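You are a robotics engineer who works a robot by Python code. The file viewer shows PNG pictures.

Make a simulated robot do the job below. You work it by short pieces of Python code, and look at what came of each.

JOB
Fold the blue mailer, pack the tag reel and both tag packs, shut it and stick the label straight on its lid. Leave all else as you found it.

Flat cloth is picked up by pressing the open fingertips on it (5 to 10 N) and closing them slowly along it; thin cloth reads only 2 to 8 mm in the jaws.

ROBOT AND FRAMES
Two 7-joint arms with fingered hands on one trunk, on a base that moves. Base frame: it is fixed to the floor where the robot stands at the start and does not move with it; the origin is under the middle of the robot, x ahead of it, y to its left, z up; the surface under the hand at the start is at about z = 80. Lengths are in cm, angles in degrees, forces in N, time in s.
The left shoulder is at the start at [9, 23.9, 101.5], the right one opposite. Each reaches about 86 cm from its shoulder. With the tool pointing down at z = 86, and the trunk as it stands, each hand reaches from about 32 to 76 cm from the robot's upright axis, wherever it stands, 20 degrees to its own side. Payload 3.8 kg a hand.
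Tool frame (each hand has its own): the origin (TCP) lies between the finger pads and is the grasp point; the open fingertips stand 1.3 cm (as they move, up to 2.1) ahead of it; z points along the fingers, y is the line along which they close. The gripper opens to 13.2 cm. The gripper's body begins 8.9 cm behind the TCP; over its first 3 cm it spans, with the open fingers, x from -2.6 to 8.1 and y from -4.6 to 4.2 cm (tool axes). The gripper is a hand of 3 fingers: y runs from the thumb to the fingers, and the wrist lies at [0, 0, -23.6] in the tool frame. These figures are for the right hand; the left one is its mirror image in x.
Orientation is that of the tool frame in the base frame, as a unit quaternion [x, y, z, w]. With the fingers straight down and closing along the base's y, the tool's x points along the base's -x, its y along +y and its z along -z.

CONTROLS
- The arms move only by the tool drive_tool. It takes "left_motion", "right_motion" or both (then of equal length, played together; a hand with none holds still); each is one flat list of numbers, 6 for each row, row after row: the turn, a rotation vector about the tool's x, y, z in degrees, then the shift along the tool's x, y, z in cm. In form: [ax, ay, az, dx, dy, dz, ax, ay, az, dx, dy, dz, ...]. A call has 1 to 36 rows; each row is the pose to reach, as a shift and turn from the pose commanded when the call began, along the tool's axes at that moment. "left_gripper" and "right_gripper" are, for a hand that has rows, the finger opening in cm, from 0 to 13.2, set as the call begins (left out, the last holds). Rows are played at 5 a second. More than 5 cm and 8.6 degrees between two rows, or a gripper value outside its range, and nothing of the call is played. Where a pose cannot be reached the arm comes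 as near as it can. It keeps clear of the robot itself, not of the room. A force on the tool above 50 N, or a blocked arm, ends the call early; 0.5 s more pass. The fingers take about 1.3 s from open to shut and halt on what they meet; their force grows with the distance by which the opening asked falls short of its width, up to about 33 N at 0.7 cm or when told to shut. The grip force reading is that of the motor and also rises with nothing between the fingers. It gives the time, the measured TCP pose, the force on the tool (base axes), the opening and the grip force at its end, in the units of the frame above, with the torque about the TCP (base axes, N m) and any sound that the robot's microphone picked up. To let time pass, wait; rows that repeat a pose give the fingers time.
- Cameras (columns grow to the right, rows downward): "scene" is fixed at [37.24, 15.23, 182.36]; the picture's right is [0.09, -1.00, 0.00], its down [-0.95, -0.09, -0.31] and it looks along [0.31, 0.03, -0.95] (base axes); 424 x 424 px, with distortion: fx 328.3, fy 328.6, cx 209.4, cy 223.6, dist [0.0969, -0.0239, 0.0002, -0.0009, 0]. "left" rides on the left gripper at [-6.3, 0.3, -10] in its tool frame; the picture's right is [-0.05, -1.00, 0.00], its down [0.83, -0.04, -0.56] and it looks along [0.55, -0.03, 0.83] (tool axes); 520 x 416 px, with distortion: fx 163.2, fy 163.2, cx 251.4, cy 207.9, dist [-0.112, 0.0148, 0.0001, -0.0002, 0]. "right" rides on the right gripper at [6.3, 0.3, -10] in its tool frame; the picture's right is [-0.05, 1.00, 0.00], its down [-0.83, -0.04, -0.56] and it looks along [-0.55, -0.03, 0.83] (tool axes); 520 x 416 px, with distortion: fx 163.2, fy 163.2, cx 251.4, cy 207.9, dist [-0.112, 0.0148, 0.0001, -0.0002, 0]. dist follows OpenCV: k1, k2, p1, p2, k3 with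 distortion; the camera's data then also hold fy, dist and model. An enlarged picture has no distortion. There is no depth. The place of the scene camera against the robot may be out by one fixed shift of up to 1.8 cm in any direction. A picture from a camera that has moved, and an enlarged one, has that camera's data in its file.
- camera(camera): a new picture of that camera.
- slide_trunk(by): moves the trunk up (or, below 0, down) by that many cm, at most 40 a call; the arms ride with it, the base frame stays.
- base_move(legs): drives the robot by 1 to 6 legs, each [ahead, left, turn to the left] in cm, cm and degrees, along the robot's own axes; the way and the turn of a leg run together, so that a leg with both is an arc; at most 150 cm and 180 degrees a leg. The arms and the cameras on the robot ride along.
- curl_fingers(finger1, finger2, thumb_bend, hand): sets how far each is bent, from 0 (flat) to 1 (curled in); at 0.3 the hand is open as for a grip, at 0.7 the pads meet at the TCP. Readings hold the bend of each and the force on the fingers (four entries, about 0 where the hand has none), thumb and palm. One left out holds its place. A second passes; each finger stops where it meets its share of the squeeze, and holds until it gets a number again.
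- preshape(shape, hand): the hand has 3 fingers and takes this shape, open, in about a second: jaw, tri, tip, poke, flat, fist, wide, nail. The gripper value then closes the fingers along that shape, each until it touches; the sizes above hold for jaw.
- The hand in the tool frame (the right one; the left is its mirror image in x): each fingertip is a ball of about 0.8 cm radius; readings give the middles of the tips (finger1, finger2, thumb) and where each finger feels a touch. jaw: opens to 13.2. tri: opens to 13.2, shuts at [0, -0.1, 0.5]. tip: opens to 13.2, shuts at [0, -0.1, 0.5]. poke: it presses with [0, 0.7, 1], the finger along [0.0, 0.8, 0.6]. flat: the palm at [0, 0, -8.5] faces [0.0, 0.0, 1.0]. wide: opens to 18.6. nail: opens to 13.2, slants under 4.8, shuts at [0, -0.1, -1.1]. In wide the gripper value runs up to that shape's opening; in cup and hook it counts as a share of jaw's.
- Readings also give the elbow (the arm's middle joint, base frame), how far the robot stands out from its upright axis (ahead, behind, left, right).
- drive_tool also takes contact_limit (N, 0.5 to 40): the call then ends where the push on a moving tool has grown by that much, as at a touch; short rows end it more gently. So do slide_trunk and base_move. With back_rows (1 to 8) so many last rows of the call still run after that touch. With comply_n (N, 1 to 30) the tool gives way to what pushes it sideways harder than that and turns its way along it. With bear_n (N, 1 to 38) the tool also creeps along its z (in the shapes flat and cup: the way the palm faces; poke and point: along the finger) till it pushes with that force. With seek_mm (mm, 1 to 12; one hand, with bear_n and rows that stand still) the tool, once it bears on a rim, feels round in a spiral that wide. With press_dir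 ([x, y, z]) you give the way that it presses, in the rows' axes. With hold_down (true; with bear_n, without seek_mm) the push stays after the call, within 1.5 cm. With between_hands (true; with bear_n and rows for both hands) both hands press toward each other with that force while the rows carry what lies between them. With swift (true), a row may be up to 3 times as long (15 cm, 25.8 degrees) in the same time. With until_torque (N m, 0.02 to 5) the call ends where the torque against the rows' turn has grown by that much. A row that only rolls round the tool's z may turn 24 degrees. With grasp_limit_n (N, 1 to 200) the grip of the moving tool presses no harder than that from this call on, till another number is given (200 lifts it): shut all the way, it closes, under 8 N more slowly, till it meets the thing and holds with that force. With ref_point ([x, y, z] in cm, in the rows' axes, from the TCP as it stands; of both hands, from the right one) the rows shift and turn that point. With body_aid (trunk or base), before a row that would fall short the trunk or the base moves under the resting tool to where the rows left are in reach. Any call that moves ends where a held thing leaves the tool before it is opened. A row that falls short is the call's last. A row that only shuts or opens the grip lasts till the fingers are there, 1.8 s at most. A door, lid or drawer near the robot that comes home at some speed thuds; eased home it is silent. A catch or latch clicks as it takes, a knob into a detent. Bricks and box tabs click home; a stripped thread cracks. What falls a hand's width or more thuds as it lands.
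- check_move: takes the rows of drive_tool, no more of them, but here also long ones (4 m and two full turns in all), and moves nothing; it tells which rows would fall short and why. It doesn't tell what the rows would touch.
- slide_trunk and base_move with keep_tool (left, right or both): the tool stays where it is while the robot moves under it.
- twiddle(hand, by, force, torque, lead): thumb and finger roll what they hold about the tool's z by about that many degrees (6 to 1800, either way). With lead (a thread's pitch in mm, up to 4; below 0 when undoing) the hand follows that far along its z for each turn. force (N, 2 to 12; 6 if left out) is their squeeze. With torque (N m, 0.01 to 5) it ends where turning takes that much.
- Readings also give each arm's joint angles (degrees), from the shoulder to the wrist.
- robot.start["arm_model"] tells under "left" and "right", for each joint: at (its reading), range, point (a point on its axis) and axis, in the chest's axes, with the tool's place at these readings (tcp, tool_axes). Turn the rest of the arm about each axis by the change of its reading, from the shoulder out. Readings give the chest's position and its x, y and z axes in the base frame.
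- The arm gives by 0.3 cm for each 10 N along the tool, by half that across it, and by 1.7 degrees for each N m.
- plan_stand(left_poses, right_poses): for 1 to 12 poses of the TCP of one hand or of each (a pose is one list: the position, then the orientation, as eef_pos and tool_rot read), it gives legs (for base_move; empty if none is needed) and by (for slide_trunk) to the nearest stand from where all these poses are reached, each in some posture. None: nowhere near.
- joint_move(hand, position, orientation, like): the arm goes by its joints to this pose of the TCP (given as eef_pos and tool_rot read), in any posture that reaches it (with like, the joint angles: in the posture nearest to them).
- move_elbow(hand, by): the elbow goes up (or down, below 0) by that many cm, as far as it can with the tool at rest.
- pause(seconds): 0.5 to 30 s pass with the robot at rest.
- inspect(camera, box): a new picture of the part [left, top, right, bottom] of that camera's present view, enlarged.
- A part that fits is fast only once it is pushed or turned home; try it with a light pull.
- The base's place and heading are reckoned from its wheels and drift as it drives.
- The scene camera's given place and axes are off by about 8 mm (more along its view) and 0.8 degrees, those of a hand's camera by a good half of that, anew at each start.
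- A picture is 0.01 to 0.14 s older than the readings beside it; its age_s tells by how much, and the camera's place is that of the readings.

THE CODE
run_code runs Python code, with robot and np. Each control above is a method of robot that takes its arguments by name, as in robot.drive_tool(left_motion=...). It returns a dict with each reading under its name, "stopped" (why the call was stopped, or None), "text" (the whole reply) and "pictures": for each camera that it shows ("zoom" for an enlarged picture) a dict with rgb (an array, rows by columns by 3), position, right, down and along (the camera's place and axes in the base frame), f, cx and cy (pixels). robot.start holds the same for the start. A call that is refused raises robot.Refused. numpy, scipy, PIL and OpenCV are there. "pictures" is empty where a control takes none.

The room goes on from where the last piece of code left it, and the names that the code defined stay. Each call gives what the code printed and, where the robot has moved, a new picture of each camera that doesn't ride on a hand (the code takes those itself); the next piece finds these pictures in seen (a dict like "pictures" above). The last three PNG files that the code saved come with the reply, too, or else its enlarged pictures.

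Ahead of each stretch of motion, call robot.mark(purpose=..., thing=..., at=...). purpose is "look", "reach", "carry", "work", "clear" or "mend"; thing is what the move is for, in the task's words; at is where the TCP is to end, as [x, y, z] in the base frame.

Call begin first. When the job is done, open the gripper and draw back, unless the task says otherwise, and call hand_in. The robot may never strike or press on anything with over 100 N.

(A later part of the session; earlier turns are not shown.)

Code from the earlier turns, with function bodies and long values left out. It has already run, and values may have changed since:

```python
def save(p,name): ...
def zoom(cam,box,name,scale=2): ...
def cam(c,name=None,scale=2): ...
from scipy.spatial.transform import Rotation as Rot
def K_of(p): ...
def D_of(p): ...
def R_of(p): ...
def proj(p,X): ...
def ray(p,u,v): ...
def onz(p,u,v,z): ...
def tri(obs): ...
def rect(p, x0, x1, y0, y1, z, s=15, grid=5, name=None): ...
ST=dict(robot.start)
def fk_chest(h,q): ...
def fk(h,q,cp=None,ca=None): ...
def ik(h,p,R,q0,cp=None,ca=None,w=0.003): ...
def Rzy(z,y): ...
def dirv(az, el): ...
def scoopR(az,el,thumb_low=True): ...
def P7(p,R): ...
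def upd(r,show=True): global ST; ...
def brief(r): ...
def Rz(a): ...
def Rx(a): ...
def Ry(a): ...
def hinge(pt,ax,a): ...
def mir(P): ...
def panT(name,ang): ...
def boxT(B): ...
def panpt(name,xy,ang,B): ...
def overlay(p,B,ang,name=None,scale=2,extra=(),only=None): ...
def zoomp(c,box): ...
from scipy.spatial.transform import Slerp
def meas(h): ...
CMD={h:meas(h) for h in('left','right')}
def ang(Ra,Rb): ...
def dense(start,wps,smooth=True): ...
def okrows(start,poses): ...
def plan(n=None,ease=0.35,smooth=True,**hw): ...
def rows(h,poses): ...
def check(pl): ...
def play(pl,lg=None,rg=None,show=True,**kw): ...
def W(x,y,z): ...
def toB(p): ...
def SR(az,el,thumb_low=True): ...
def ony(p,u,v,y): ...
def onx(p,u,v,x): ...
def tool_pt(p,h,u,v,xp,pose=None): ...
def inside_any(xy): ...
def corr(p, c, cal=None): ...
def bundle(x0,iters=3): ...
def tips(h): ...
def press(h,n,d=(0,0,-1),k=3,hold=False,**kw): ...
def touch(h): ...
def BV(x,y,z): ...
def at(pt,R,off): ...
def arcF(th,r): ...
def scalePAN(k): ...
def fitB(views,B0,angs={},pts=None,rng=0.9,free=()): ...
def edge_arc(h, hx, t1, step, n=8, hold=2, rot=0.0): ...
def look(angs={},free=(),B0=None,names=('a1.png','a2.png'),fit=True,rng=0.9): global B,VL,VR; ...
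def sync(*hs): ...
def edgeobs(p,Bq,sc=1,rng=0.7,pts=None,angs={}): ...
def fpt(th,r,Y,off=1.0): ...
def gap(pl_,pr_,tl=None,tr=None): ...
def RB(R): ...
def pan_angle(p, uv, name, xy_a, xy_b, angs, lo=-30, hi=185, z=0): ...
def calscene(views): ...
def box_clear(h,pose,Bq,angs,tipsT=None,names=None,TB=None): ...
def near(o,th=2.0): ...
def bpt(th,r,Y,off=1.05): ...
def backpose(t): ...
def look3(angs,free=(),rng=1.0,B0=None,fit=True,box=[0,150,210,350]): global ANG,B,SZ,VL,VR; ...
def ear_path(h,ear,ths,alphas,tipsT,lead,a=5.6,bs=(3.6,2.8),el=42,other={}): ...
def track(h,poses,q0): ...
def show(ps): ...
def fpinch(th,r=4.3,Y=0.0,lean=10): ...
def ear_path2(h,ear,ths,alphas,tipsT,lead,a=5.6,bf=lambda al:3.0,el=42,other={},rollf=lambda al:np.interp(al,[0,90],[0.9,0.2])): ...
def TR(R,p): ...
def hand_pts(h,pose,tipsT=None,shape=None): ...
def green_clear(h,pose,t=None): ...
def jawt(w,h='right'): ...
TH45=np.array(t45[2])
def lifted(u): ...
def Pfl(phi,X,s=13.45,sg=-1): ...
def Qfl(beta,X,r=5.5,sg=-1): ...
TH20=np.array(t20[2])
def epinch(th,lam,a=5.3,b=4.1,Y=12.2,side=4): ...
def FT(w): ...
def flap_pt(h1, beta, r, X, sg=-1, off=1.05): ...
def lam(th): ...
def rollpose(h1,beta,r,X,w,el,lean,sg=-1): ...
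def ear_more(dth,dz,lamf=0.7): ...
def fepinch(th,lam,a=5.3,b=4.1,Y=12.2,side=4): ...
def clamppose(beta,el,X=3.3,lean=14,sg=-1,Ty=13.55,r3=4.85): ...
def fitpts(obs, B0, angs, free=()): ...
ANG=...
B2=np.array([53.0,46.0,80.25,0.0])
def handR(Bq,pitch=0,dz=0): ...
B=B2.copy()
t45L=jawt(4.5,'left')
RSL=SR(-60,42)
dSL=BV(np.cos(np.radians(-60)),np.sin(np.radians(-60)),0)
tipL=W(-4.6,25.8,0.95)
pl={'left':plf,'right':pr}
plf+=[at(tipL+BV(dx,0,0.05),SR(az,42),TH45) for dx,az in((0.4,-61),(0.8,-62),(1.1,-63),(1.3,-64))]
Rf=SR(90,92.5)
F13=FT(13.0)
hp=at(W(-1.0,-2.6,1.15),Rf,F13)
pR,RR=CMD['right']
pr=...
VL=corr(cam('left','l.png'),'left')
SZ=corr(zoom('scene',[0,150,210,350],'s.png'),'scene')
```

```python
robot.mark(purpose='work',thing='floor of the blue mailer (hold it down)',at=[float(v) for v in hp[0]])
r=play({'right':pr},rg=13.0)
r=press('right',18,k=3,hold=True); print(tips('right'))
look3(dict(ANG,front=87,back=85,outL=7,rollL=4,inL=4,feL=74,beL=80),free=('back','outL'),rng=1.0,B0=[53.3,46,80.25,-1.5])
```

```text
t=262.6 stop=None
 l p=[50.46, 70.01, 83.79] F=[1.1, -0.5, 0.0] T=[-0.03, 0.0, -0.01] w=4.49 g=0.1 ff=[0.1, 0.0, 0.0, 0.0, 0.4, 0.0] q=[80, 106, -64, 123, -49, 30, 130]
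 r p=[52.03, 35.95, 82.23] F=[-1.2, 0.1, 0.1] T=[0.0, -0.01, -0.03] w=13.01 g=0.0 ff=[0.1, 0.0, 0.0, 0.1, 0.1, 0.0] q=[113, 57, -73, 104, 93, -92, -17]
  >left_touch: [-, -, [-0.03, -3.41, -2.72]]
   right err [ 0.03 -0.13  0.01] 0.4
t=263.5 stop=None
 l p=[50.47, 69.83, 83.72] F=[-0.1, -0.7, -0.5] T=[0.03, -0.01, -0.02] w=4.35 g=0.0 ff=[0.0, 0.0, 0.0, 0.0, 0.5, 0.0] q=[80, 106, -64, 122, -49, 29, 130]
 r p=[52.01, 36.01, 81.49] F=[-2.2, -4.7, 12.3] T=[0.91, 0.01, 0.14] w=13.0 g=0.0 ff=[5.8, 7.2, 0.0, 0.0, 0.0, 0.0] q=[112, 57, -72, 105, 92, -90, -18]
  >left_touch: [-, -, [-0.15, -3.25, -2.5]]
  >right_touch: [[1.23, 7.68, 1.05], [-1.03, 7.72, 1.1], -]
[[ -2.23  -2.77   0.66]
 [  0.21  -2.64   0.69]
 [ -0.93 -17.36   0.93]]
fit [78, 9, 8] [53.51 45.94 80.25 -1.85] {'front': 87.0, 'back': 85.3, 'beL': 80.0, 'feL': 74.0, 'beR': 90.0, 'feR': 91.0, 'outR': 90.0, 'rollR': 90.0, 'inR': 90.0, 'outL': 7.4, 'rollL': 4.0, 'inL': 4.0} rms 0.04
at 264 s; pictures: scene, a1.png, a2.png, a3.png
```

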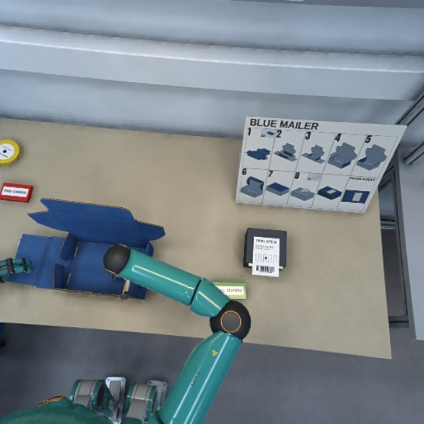

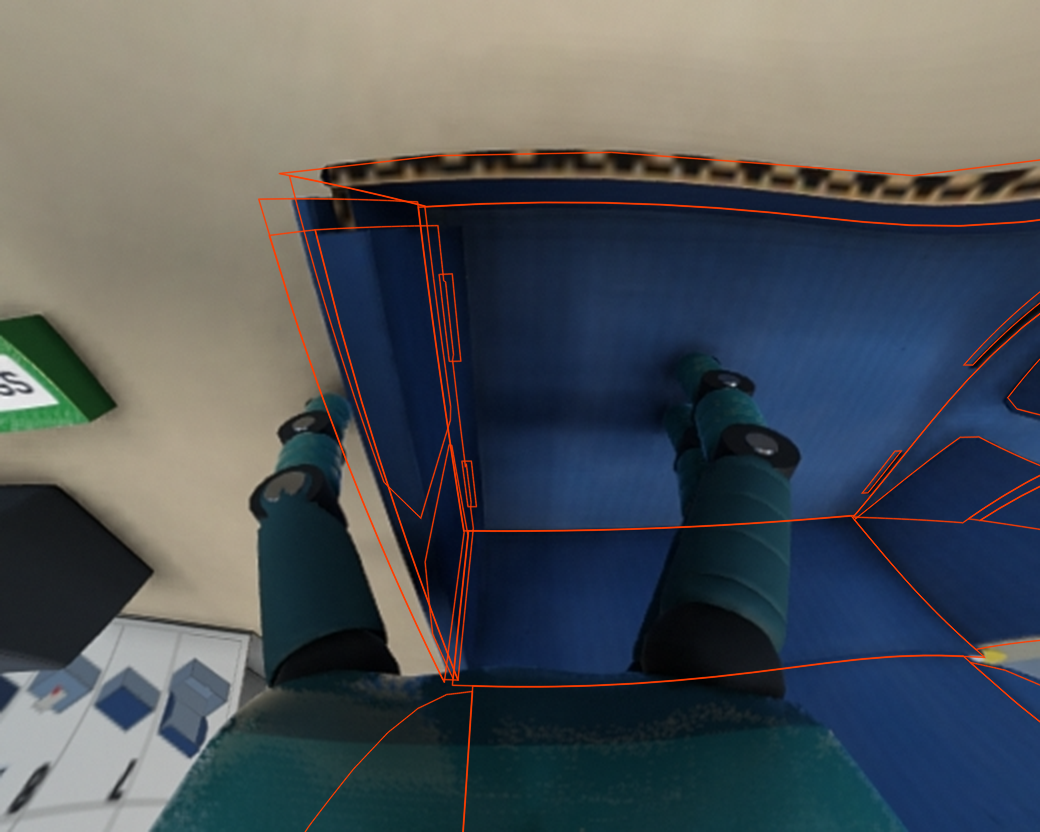

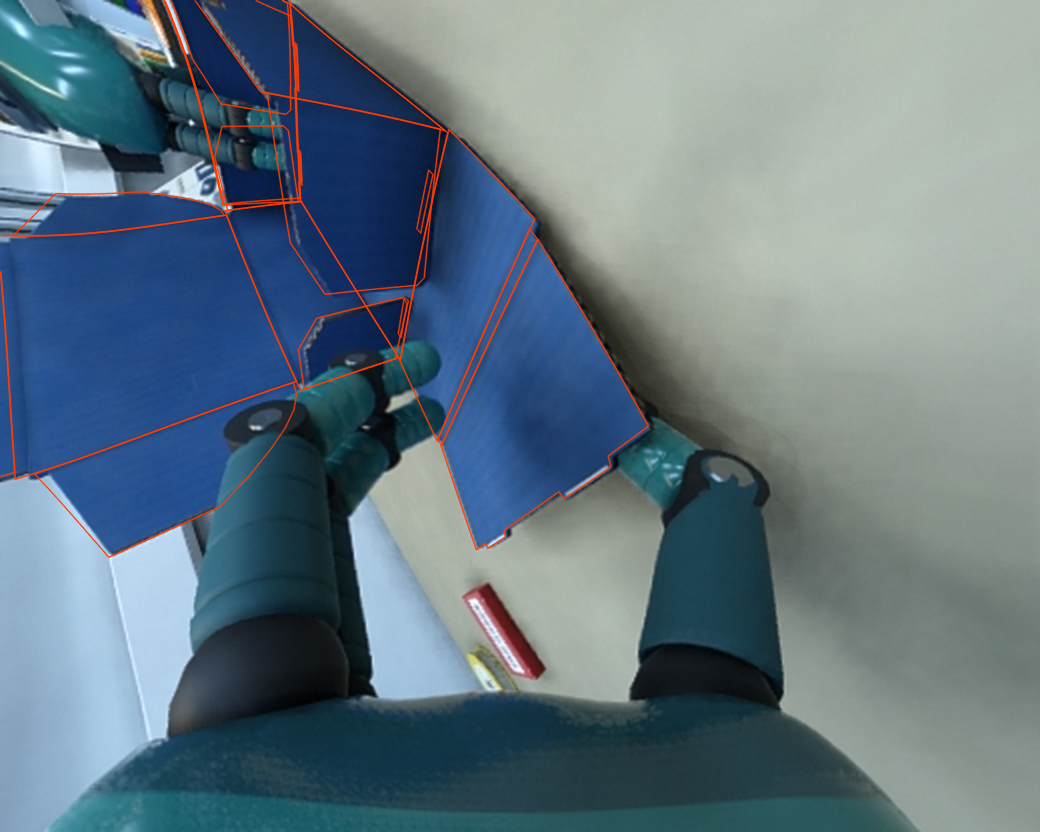

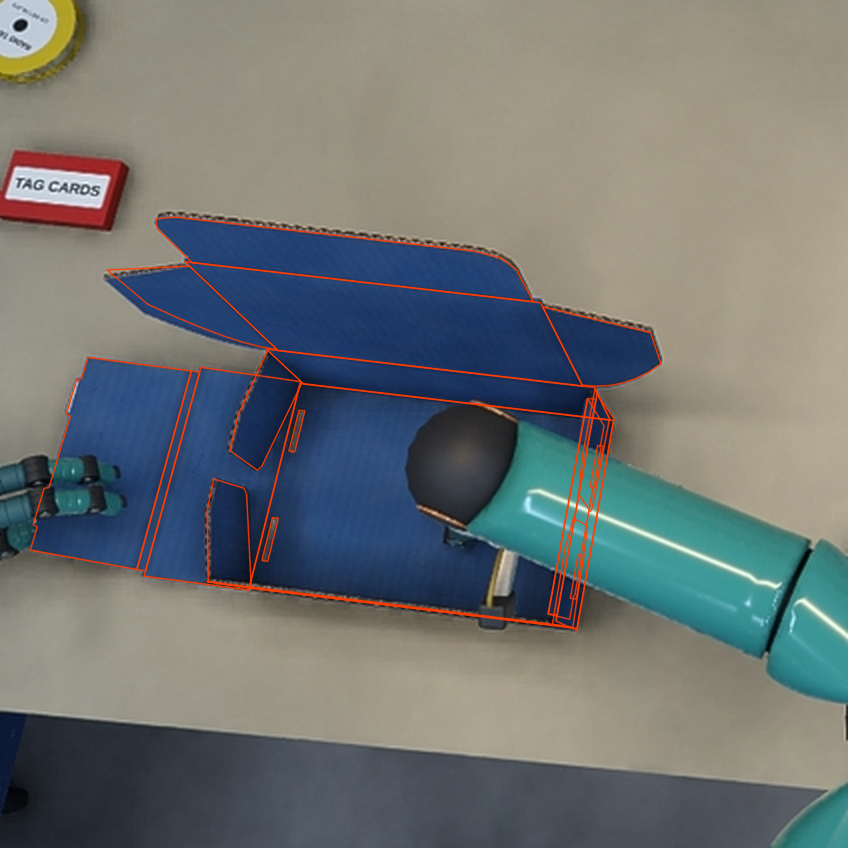

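```python
way=[at(Pfl(f,X,s,1),SR(az,el),TH45) for f,X,s,az,el in((16,-3.8,13.2,-67,42),(26,-3.6,13.2,-73,42),(36,-3.4,13.2,-79,42),(46,-3.2,13.15,-84,41))]
pl=plan(left=way,n=8,ease=0.3); check(pl)
robot.mark(purpose='work',thing='left side wall of the blue mailer',at=[float(v) for v in way[-1][0]])
r=play(pl); print(tips('left'))
look3(dict(ANG,outL=41,rollL=5,inL=5,feL=84,beL=82),free=('outL','inL'),rng=1.0)
```

```text
check: 8 rows; every row is in reach
left fingertips at the last pose, as now bent (base frame): [[50.2, 63.9, 93.6], [52.6, 64.1, 93.5], [51.1, 68.1, 88.8]]
t=265.6 stop=None
 l p=[51.04, 66.46, 91.51] F=[0.0, 0.6, -1.4] T=[0.0, 0.0, 0.02] w=4.59 g=0.0 ff=[0.1, 0.0, 0.1, 0.0, 2.4, 0.0] q=[92, 96, -60, 109, -39, 57, 118]
 r p=[52.05, 36.21, 81.35] F=[-0.8, -1.6, 17.7] T=[1.31, 0.01, 0.05] w=13.08 g=0.0 ff=[7.3, 10.3, 0.0, 0.1, 0.1, 0.0] q=[111, 58, -72, 105, 92, -89, -18]
  >left_touch: [-, -, [-0.1, -2.63, 0.76]]
  >right_touch: [[1.3, 7.72, 1.01], [-1.07, 7.73, 1.16], -]
   left err [-0.11 -0.02 -0.11] 0.1
[[-4.   18.04 13.27]
 [-1.72 18.2  13.18]
 [-3.35 22.3   8.55]]
fit [74, 9, 9] [53.63 46.13 80.25 -2.46] {'front': 87.0, 'back': 85.3, 'beL': 82.0, 'feL': 84.0, 'beR': 90.0, 'feR': 91.0, 'outR': 90.0, 'rollR': 90.0, 'inR': 90.0, 'outL': 27.7, 'rollL': 5.0, 'inL': 40.4} rms 0.05
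at 266 s; pictures: scene, a1.png, a2.png, a3.png
```

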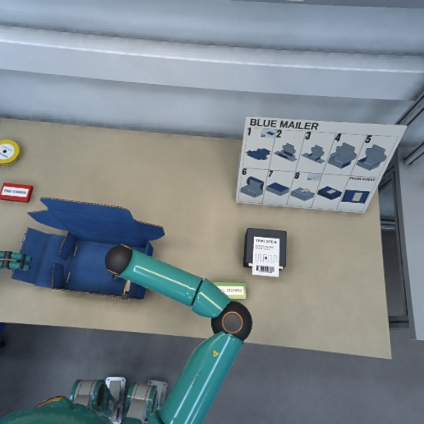

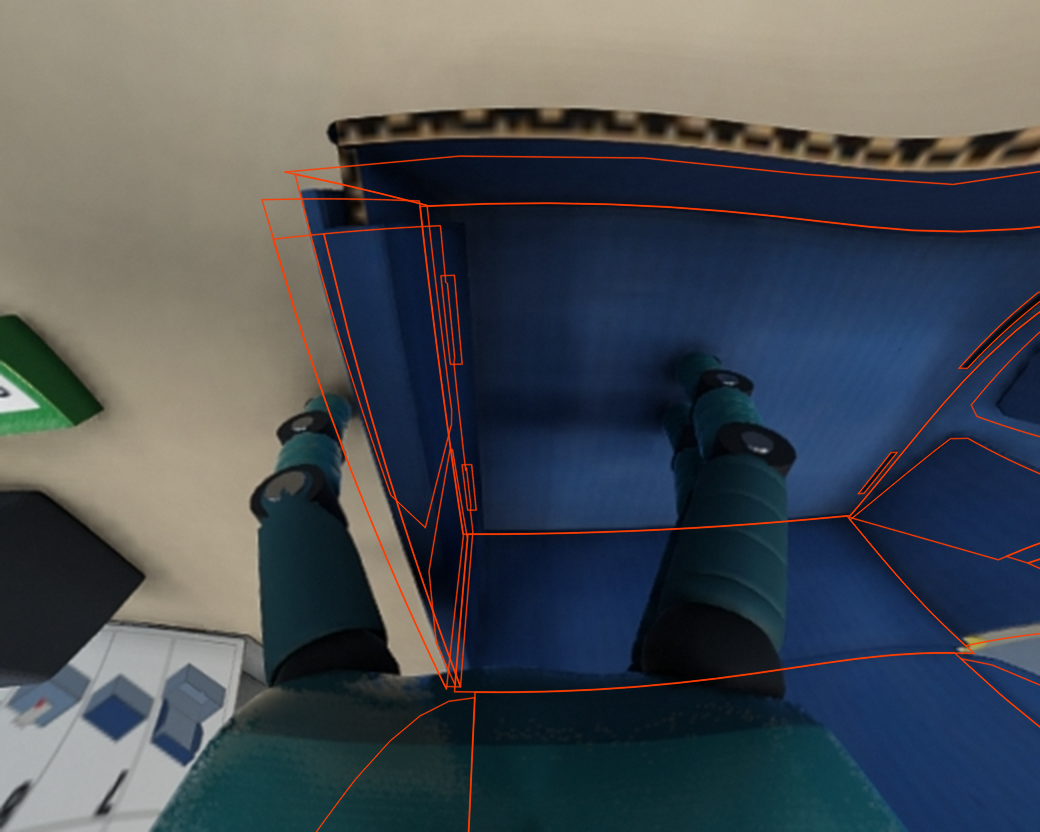

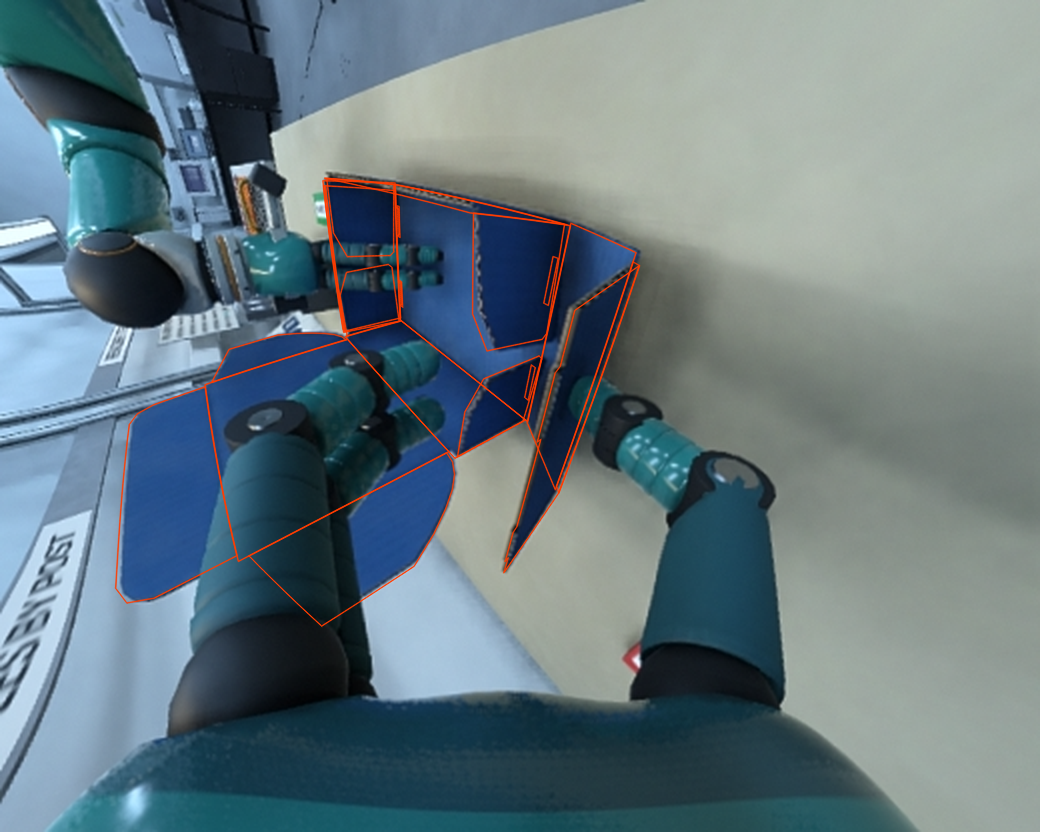

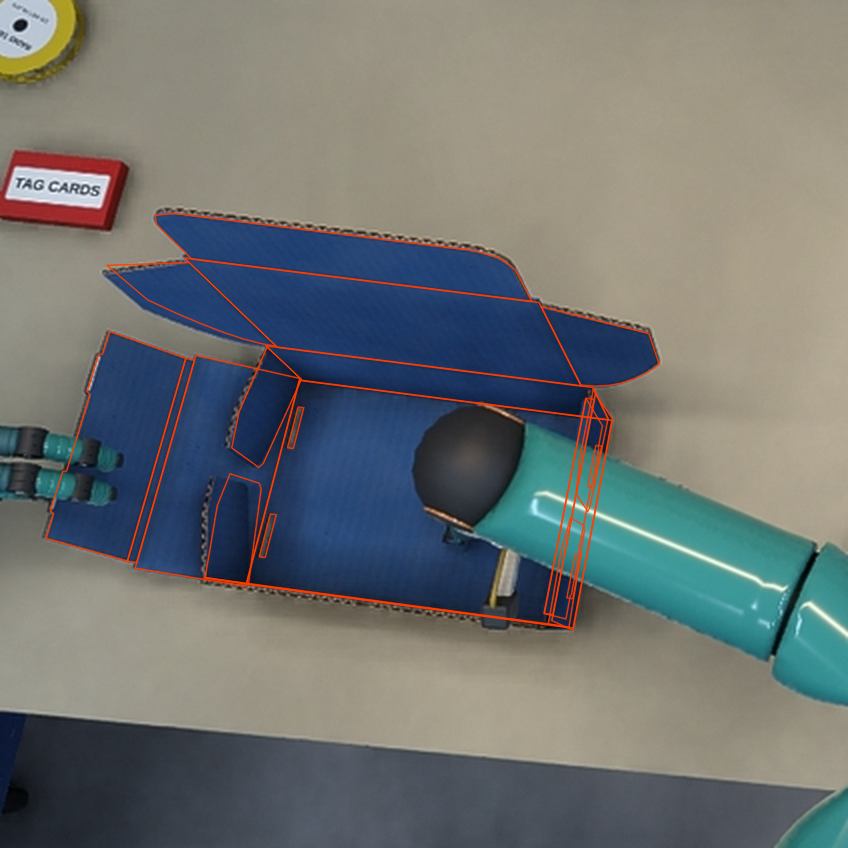

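```python
ANG.update(front=83.5,feL=74,outL=27.7,rollL=40,inL=5)
seq=[((-3.6,22.1,8.0),-85,49),((-3.8,21.8,7.3),-87,57),((-4.0,21.5,6.6),-88,65),((-4.1,21.25,6.0),-89,72),((-4.1,21.05,5.6),-90,78),((-4.1,20.4,5.7),-90,80),((-4.1,19.7,6.0),-90,82),((-4.1,19.2,6.3),-90,83)]
plf=[at(W(*p),SR(az,el),TH45) for p,az,el in seq]
for ps in plf: print(toB(ps[0]+ps[1]@FT(4.5)),near(box_clear('left',ps,B,ANG,t45L),1.5),gap(ps,CMD['right'],t45L)[0])
print(okrows(CMD['left'],plf)); check({'left':plf})
```

```text
[-3.18 17.34 12.02] {'inL': (0.4, 24)} 20.6
[-3.52 16.51 10.62] {'inL': (0.4, 24)} 19.6
[-3.8  15.8   9.15] {'inL': (0.3, 24)} 18.4
[-4.   15.28  7.84] {'feL': (0.7, 12), 'inL': (0.2, 24)} 17.6
[-4.1  14.92  6.8 ] {'feL': (0.0, 12), 'rollL': (1.3, 24), 'inL': (0.2, 24)} 16.9
[-4.1  14.23  6.69] {'feL': (-0.6, 12), 'rollL': (1.0, 24), 'inL': (-0.5, 24)} 16.2
[-4.1  13.5   6.77] {'feL': (-0.8, 1), 'rollL': (1.0, 24), 'inL': (-1.0, 28)} 15.5
[-4.1  12.98  6.96] {'feL': (-0.9, 0), 'rollL': (1.3, 24), 'inL': (-0.9, 29)} 15.1
True
check: 8 rows; every row is in reach
left fingertips at the last pose, as now bent (base frame): [[49.0, 59.2, 87.1], [51.4, 59.2, 87.1], [50.4, 65.6, 86.5]]
at 266 s; pictures: scene
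```

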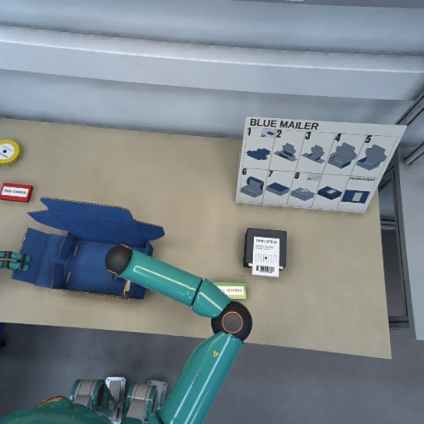

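```python
robot.mark(purpose='mend',thing='left front ear of the blue mailer (free the side wall)',at=[float(v) for v in plf[-1][0]])
r=play({'left':plf},contact_limit=10); print(tips('left'))
look3(dict(ANG,outL=45,rollL=14,inL=2,feL=90,beL=82,front=86),free=('outL','rollL','front'),rng=1.0)
```

```text
t=269.0 stop=None
 l p=[50.35, 62.44, 87.49] F=[0.7, 4.4, 3.0] T=[0.06, 0.04, 0.0] w=4.49 g=0.1 ff=[0.7, 0.0, 0.0, 0.1, 4.2, 0.0] q=[117, 73, -72, 112, -76, 86, 154]
 r p=[52.05, 36.26, 81.39] F=[0.4, -2.4, 17.0] T=[1.37, -0.11, -0.08] w=13.03 g=0.1 ff=[3.7, 14.3, 0.0, 0.0, 0.1, 0.0] q=[112, 58, -72, 105, 92, -89, -18]
  >left_touch: [[-1.19, 4.05, 0.41], -, [0.01, -2.47, 0.33]]
  >right_touch: [[1.27, 7.45, 1.13], [-1.03, 7.68, 1.24], -]
   left err [0.12 0.02 0.16] 0.4
[[-5.24 13.18  7.07]
 [-2.81 13.11  7.06]
 [-4.   19.24  6.53]]
fit [81, 30, 6] [53.64 46.16 80.25 -2.45] {'front': 81.4, 'back': 85.3, 'beL': 82.0, 'feL': 90.0, 'beR': 90.0, 'feR': 91.0, 'outR': 90.0, 'rollR': 90.0, 'inR': 90.0, 'outL': 41.5, 'rollL': 32.8, 'inL': 2.0} rms 0.045
at 269 s; pictures: scene, a1.png, a2.png, a3.png
```

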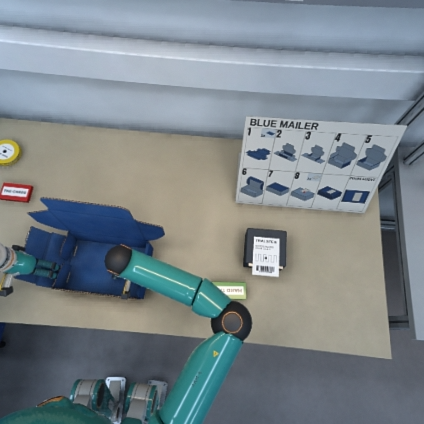

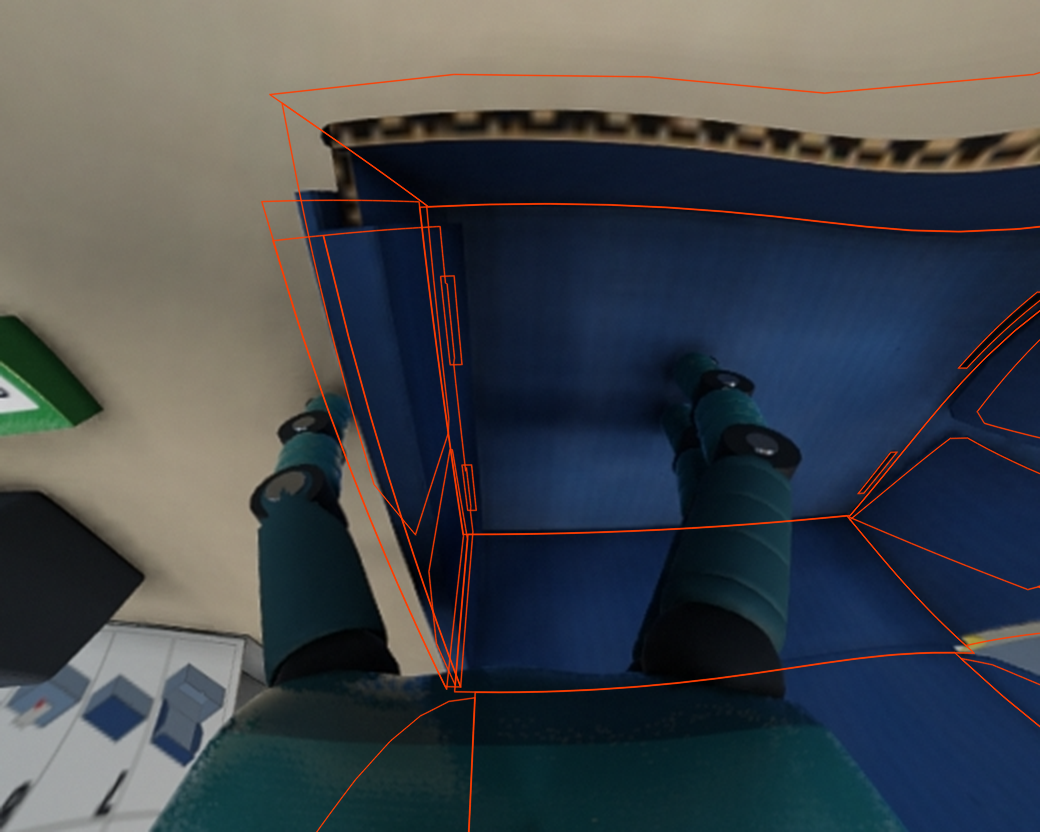

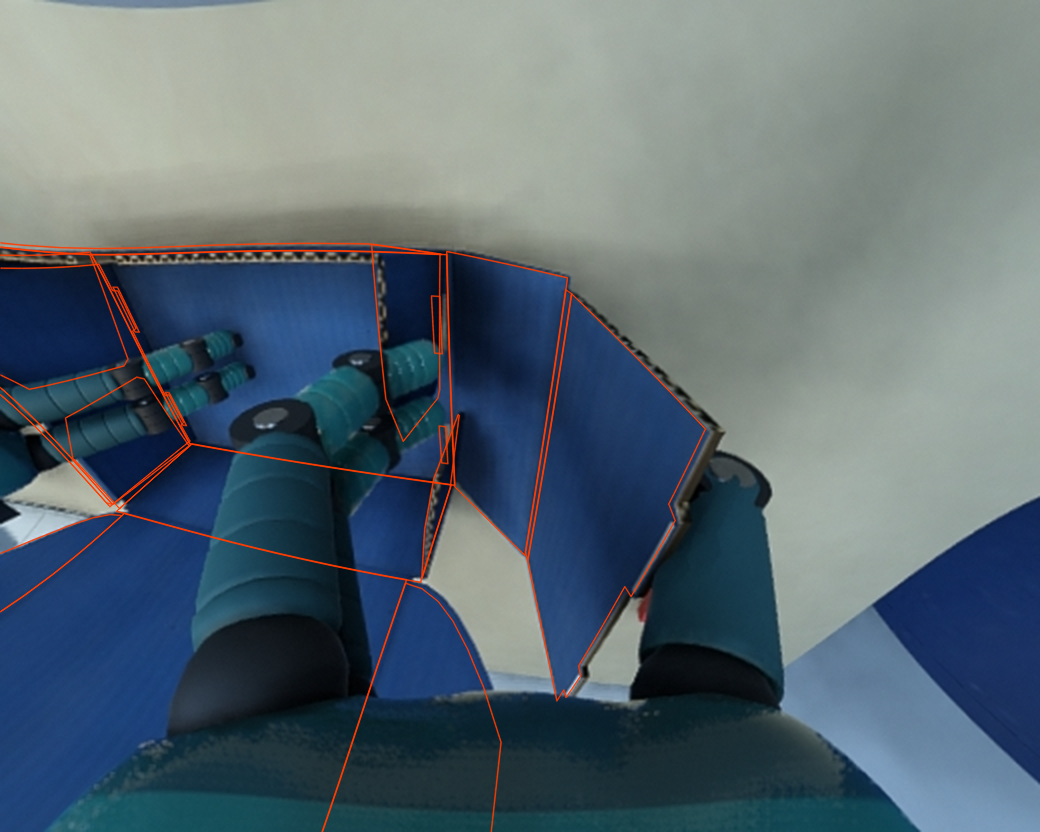

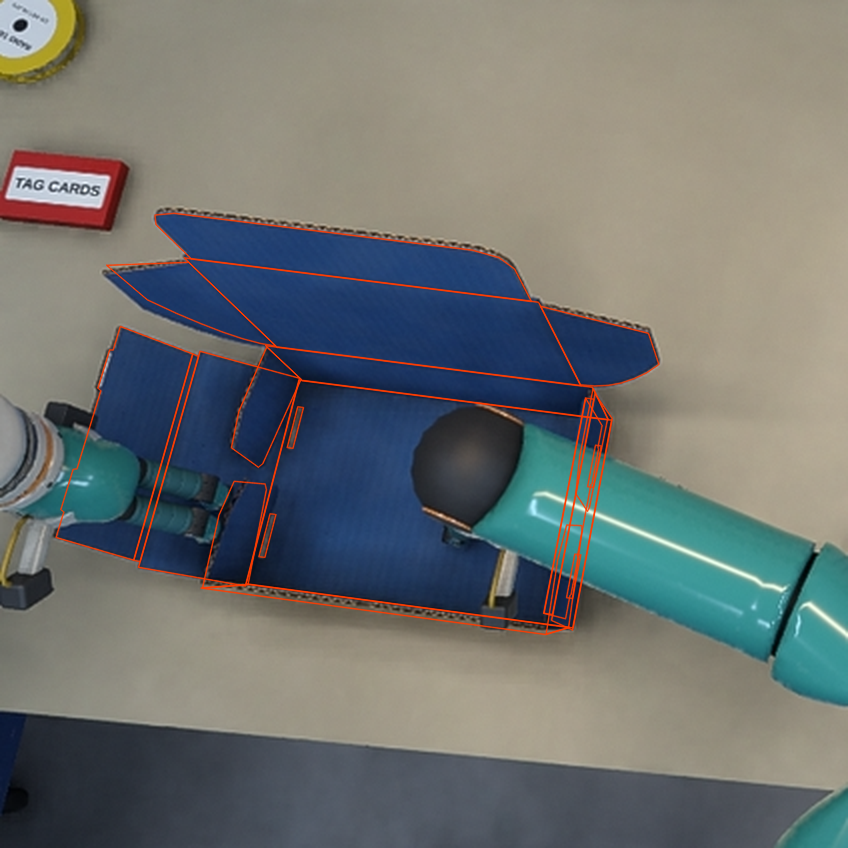

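```python
way=[at(flap_pt(*a,sg=1),SR(-90,el),TH45) for a,el in(((51,22,2.8,-3.8),75),((62,18,3.8,-3.4),63),((73,18,4.7,-3.0),52),((84,20,5.2,-2.6),43))]
for w in way: print(toB(w[0]+w[1]@TH45),toB(w[0]+w[1]@FT(4.5)))
pl=plan(left=way,n=9,ease=0.2); check(pl)
robot.mark(purpose='work',thing='left side wall of the blue mailer',at=[float(v) for v in way[-1][0]])
r=play(pl); print(tips('left'))
look3(dict(ANG,outL=84,rollL=18,inL=2,feL=86,beL=85,front=85),free=('outL','rollL'),rng=1.0)
```

```text
[-3.8  18.88  8.22] [-3.8  12.82  9.74]
[-3.4  17.55 10.21] [-3.4  11.93 12.96]
[-3.   15.49 11.92] [-3.   10.5  15.69]
[-2.6  12.87 12.79] [-2.6   8.53 17.29]
check: 9 rows; every row is in reach
left fingertips at the last pose, as now bent (base frame): [[50.3, 54.7, 97.3], [52.7, 54.7, 97.4], [51.7, 58.9, 93.1]]
t=272.2 stop=None
 l p=[51.53, 57.28, 95.42] F=[0.4, 1.6, 0.7] T=[0.01, 0.02, -0.02] w=4.38 g=0.0 ff=[0.1, 0.0, 0.1, 0.0, 0.7, 0.0] q=[103, 81, -57, 107, -49, 64, 134]
 r p=[52.06, 36.2, 81.35] F=[0.4, -2.3, 18.9] T=[1.33, 0.1, 0.04] w=12.99 g=0.0 ff=[13.6, 4.1, 0.1, 0.0, 0.0, 0.0] q=[112, 58, -72, 105, 92, -90, -18]
  >left_touch: [-, -, [0.04, -2.73, 1.12]]
  >right_touch: [[1.27, 7.82, 1.13], [-1.07, 7.54, 1.14], -]
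   left err [ 0.02  0.01 -0.19] 0.4
[[-3.71  8.57 17.15]
 [-1.4   8.58 16.99]
 [-2.62 12.92 12.63]]
fit [67, 13, 8] [53.63 46.13 80.25 -2.12] {'front': 85.0, 'back': 85.3, 'beL': 85.0, 'feL': 86.0, 'beR': 90.0, 'feR': 91.0, 'outR': 90.0, 'rollR': 90.0, 'inR': 90.0, 'outL': 85.2, 'rollL': 17.9, 'inL': 2.0} rms 0.064
at 272 s; pictures: scene, a1.png, a2.png, a3.png
```

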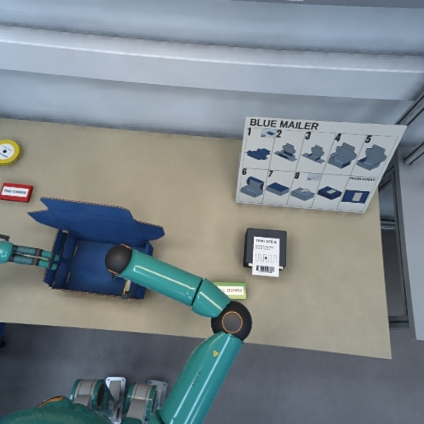

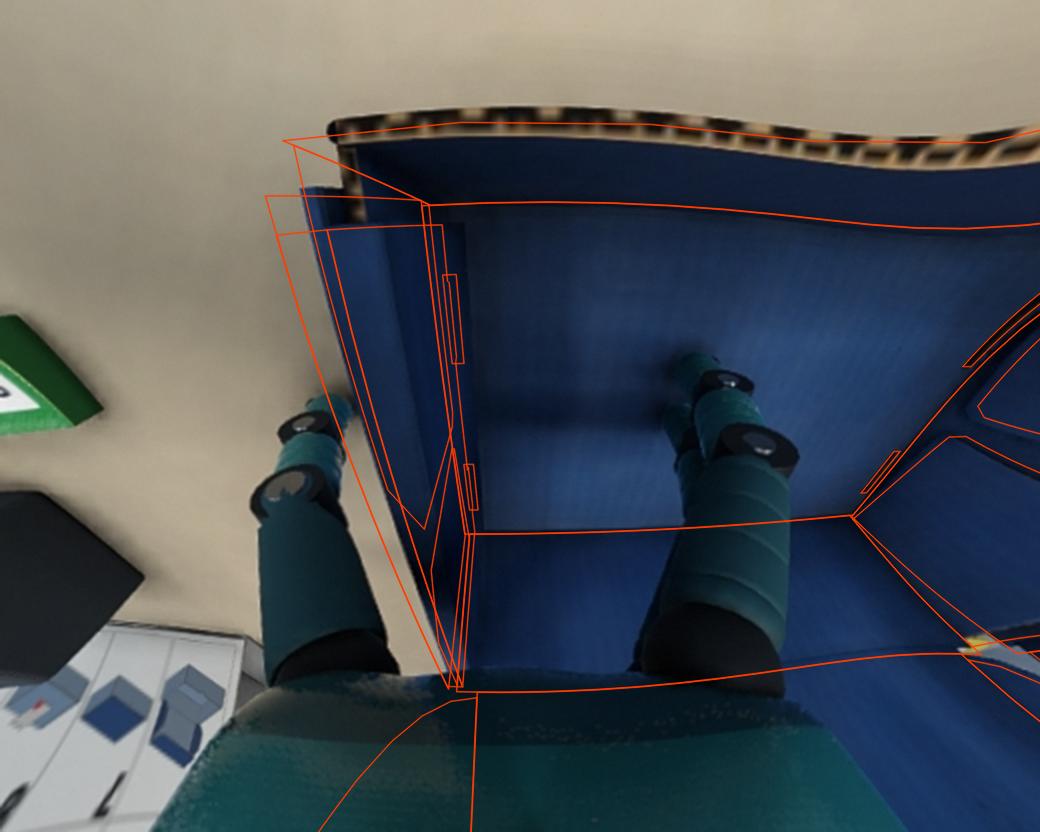

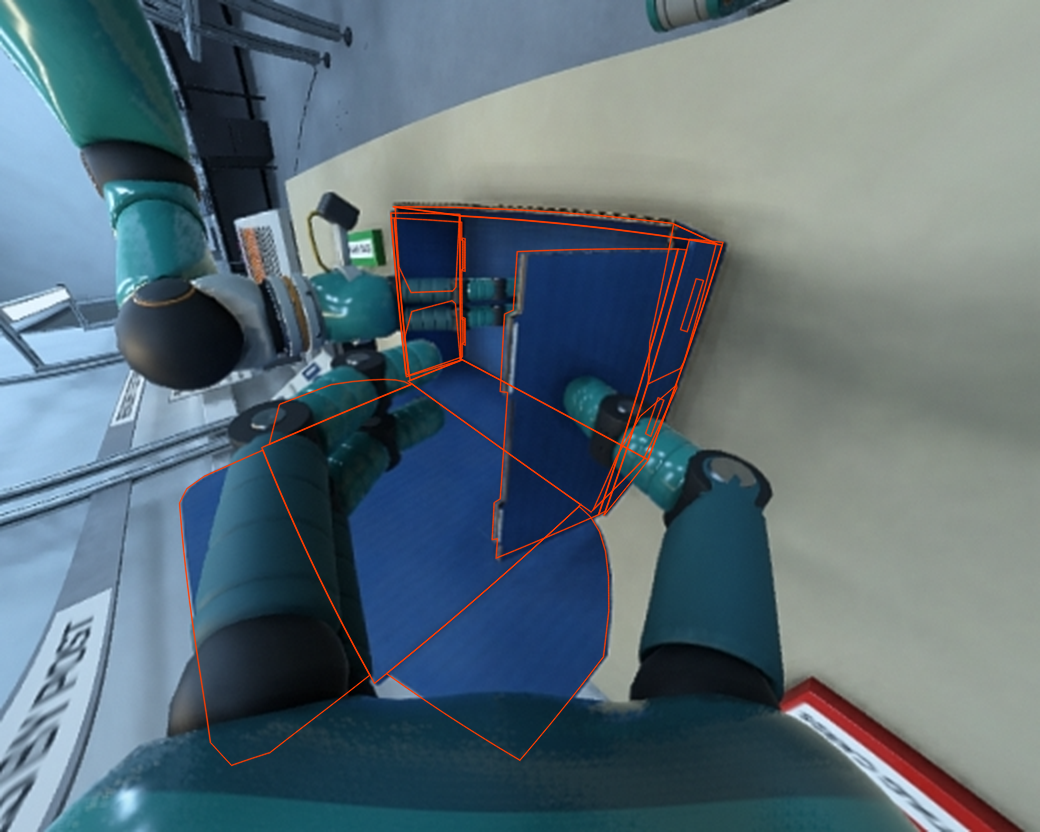

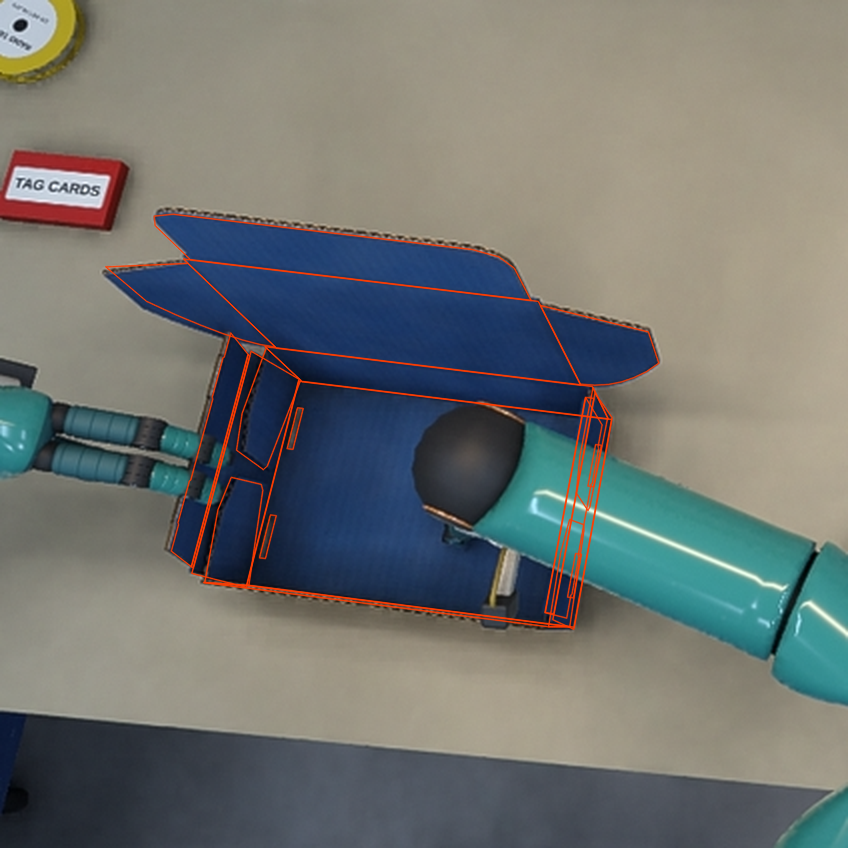

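```python
plf=[at(flap_pt(*a,sg=1),SR(-90,el),TH20) for a,el in(((88,25,5.2,-2.3),38),((90,33,5.2,-2.0),32),((90,42,5.1,-1.7),27),((90,48,4.9,-1.4),25),((90,48,4.0,-1.1),27),((90,48,3.1,-0.8),34),((90,48,2.5,-0.5),42),((90,47,2.1,-0.3),49))]
plf+=[rollpose(90,50,5.3,-0.1,2.2,52,0,1),rollpose(90,52,4.8,0,2.2,52,0,1)]
for w in plf: print(toB(w[0]+w[1]@TH20),toB(w[0]+w[1]@FT(2.2)),gap(w,CMD['right'],jawt(2.2,'left'))[0])
print(okrows(CMD['left'],plf)); check({'left':plf})
robot.mark(purpose='work',thing='left inner wall of the blue mailer (roll over)',at=[float(v) for v in plf[-1][0]])
r=play({'left':plf},lg=2.2); print(tips('left'))
look3(dict(ANG,outL=90,rollL=45,inL=7,feL=90,beL=90),free=('rollL',),rng=0.9)
```

```text
[-2.3  11.52 12.72] [-2.3   9.01 15.77] 13.5
[-2.   10.37 12.46] [-2.    8.19 15.76] 12.7
[-1.7   9.69 12.02] [-1.7  7.8 15.5] 12.3
[-1.4   9.38 11.59] [-1.4   7.62 15.13] 12.1
[-1.1  10.05 10.99] [-1.1   8.17 14.46] 12.6
[-0.8  10.72 10.38] [-0.8   8.43 13.6 ] 12.9
[-0.5  11.16  9.98] [-0.5   8.45 12.85] 12.7
[-0.3  11.5   9.73] [-0.3   8.45 12.25] 12.4
[-0.1  12.11  9.39] [-0.1   8.93 11.74] 12.6
[ 0.   12.36  8.96] [ 0.    9.18 11.31] 12.7
True
check: 10 rows; every row is in reach
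left fingertips at the last pose, as now bent (base frame): [[52.8, 54.3, 92.2], [55.2, 54.3, 92.1], [54.2, 59.3, 88.4]]
t=274.6 stop=None
 l p=[53.97, 57.05, 90.92] F=[-1.5, 1.0, 5.1] T=[0.01, -0.02, 0.0] w=2.38 g=0.0 ff=[0.0, 2.4, 0.0, 0.0, 3.0, 0.0] q=[107, 76, -64, 102, -58, 66, 136]
 r p=[52.05, 36.21, 81.36] F=[-0.1, -1.5, 18.6] T=[1.37, 0.11, -0.01] w=13.02 g=0.0 ff=[13.6, 4.2, 0.0, 0.1, 0.1, 0.0] q=[111, 58, -72, 105, 92, -89, -18]
  >left_touch: [-, [1.06, 1.96, 1.47], [0.43, -2.58, 1.4]]
  >right_touch: [[1.21, 7.77, 1.1], [-1.02, 7.49, 1.05], -]
   left err [-0.07 -0.1   0.16] 0.3
[[-1.24  9.13 11.49]
 [ 1.19  8.9  11.36]
 [-0.03 12.42  8.79]]
fit [57, 22, 8] [53.62 46.11 80.25 -2.15] {'front': 85.0, 'back': 85.3, 'beL': 90.0, 'feL': 90.0, 'beR': 90.0, 'feR': 91.0, 'outR': 90.0, 'rollR': 90.0, 'inR': 90.0, 'outL': 90.0, 'rollL': 44.6, 'inL': 7.0} rms 0.079
at 275 s; pictures: scene, a1.png, a2.png, a3.png
```

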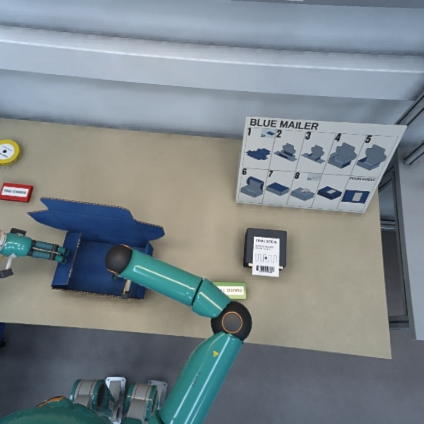

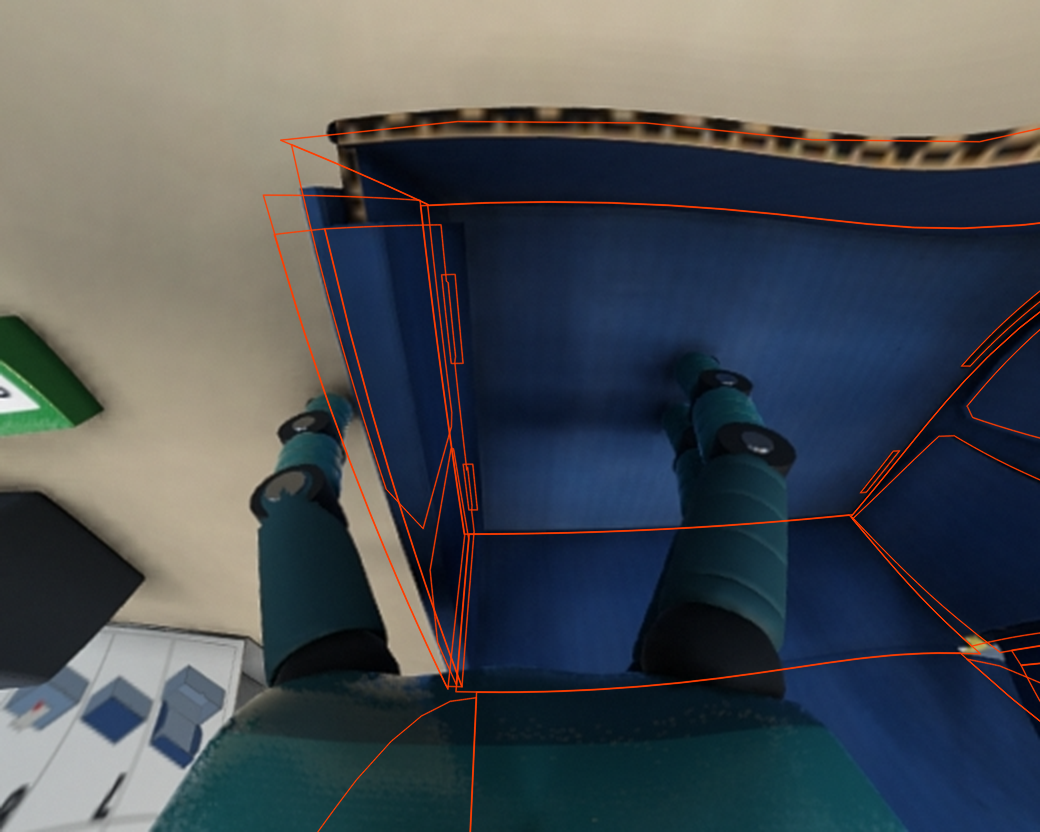

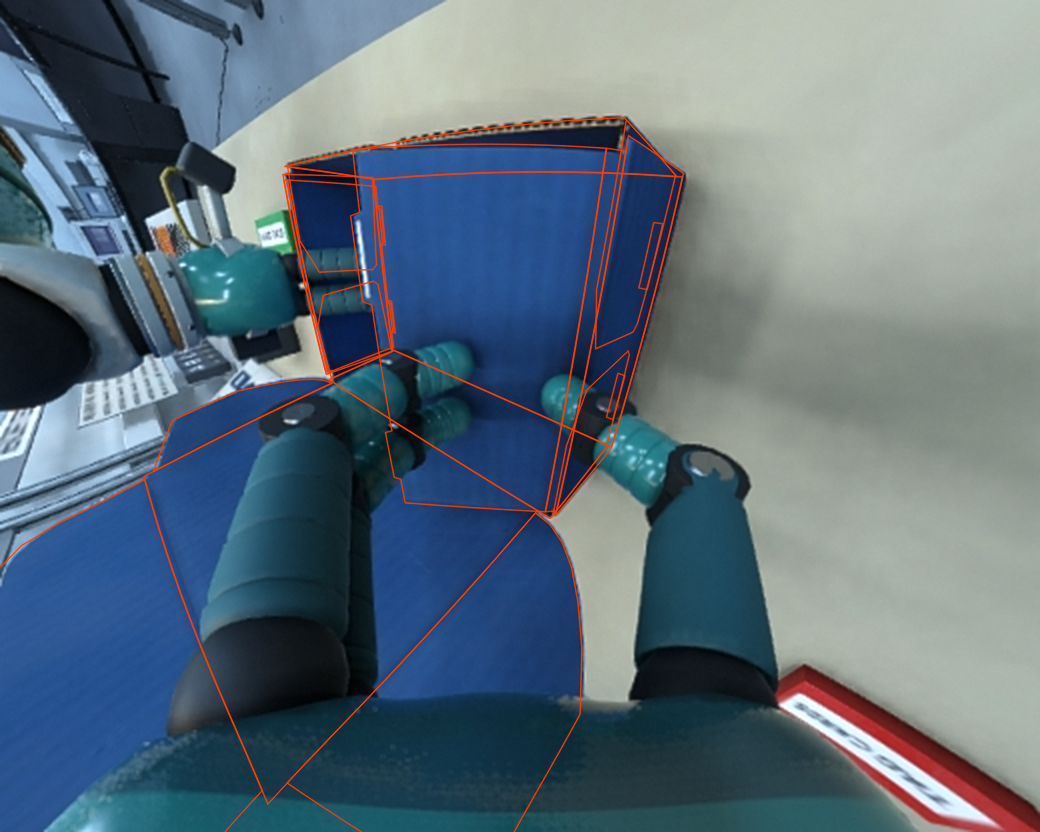

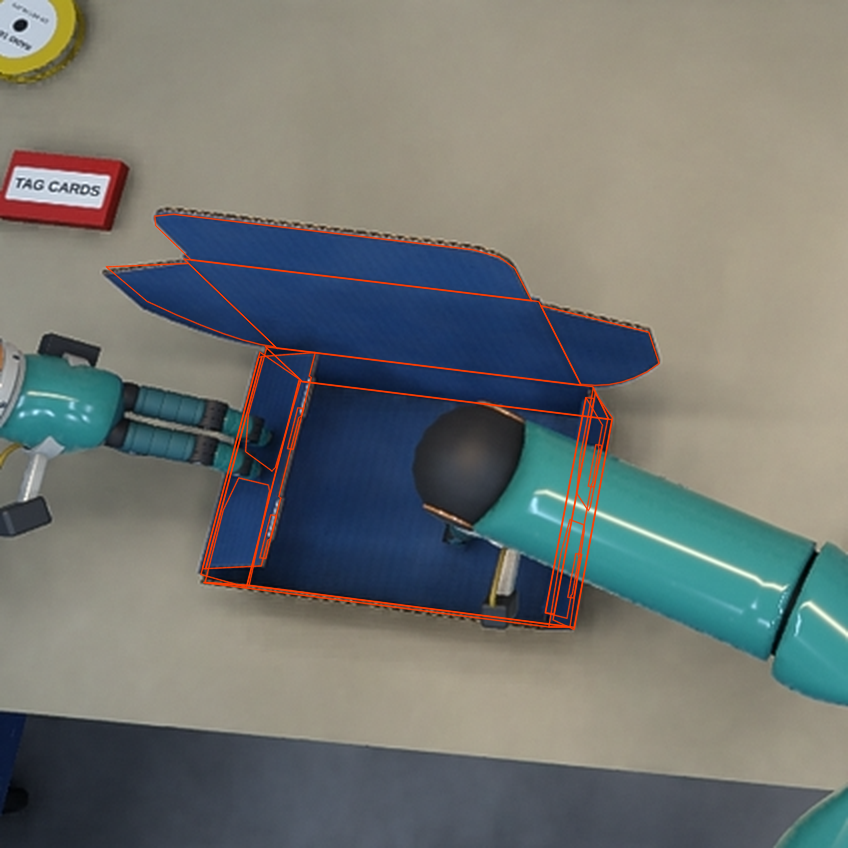

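```python
plf=[rollpose(90,b,r_,0,6.2,el,0,1) for b,r_,el in((55,5.4,52),(63,5.4,52),(73,5.45,52.5),(83,5.45,54),(92,5.4,56.5),(101,5.35,58.5),(110,5.3,60),(118,5.25,61),(123,5.2,61))]
print(okrows(CMD['left'],plf),gap(plf[4],CMD['right'],jawt(6.2,'left'))); check({'left':plf})
r=play({'left':plf},lg=6.2,contact_limit=12); print(tips('left'))
if not r['stopped']:
    st_=[clamppose(b,el,X=0,lean=0,sg=1,Ty=ty) for b,el,ty in((127,64,13.95),(132,67,13.8),(138,71,13.7),(144,74.5,13.62),(150,78,13.58),(154,80,13.55))]
    check({'left':[s[0] for s in st_]})
    r=play({'left':[s[0] for s in st_]},lg=3.3,grasp_limit_n=33); print(tips('left'))
VL=corr(cam('left','l.png'),'left'); VR=corr(cam('right','r.png'),'right')
```

```text
True (9.5, 0, 20)
check: 9 rows; every row is in reach
left fingertips at the last pose, as now bent (base frame): [[52.8, 55.0, 84.7], [55.2, 54.8, 84.7], [54.1, 58.6, 82.8]]
t=275.8 stop=stopped in row 1 (left hand): the force on the tool changed by as much as was asked; the commanded pose now lies on the row's line, as far along as the tool got
 l p=[54.19, 57.78, 91.52] F=[-2.6, 7.4, 13.9] T=[0.87, 0.08, 0.1] w=7.4 g=0.0 ff=[0.0, 0.0, 0.0, 0.0, 20.2, 0.0] q=[108, 76, -64, 102, -58, 67, 136]
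 r p=[52.02, 36.24, 81.37] F=[0.5, -1.8, 17.6] T=[1.37, 0.04, -0.09] w=12.98 g=0.0 ff=[9.6, 8.3, 0.0, 0.0, 0.1, 0.0] q=[111, 58, -72, 105, 92, -89, -18]
  >left_touch: [-, -, [0.23, -6.25, 0.93]]
  >right_touch: [[1.36, 7.76, 1.08], [-1.02, 7.71, 1.23], -]
[[-1.13  8.18 13.32]
 [ 1.31  8.09 13.43]
 [ 0.14 16.24  7.69]]
at 277 s; pictures: scene, l.png, r.png
```

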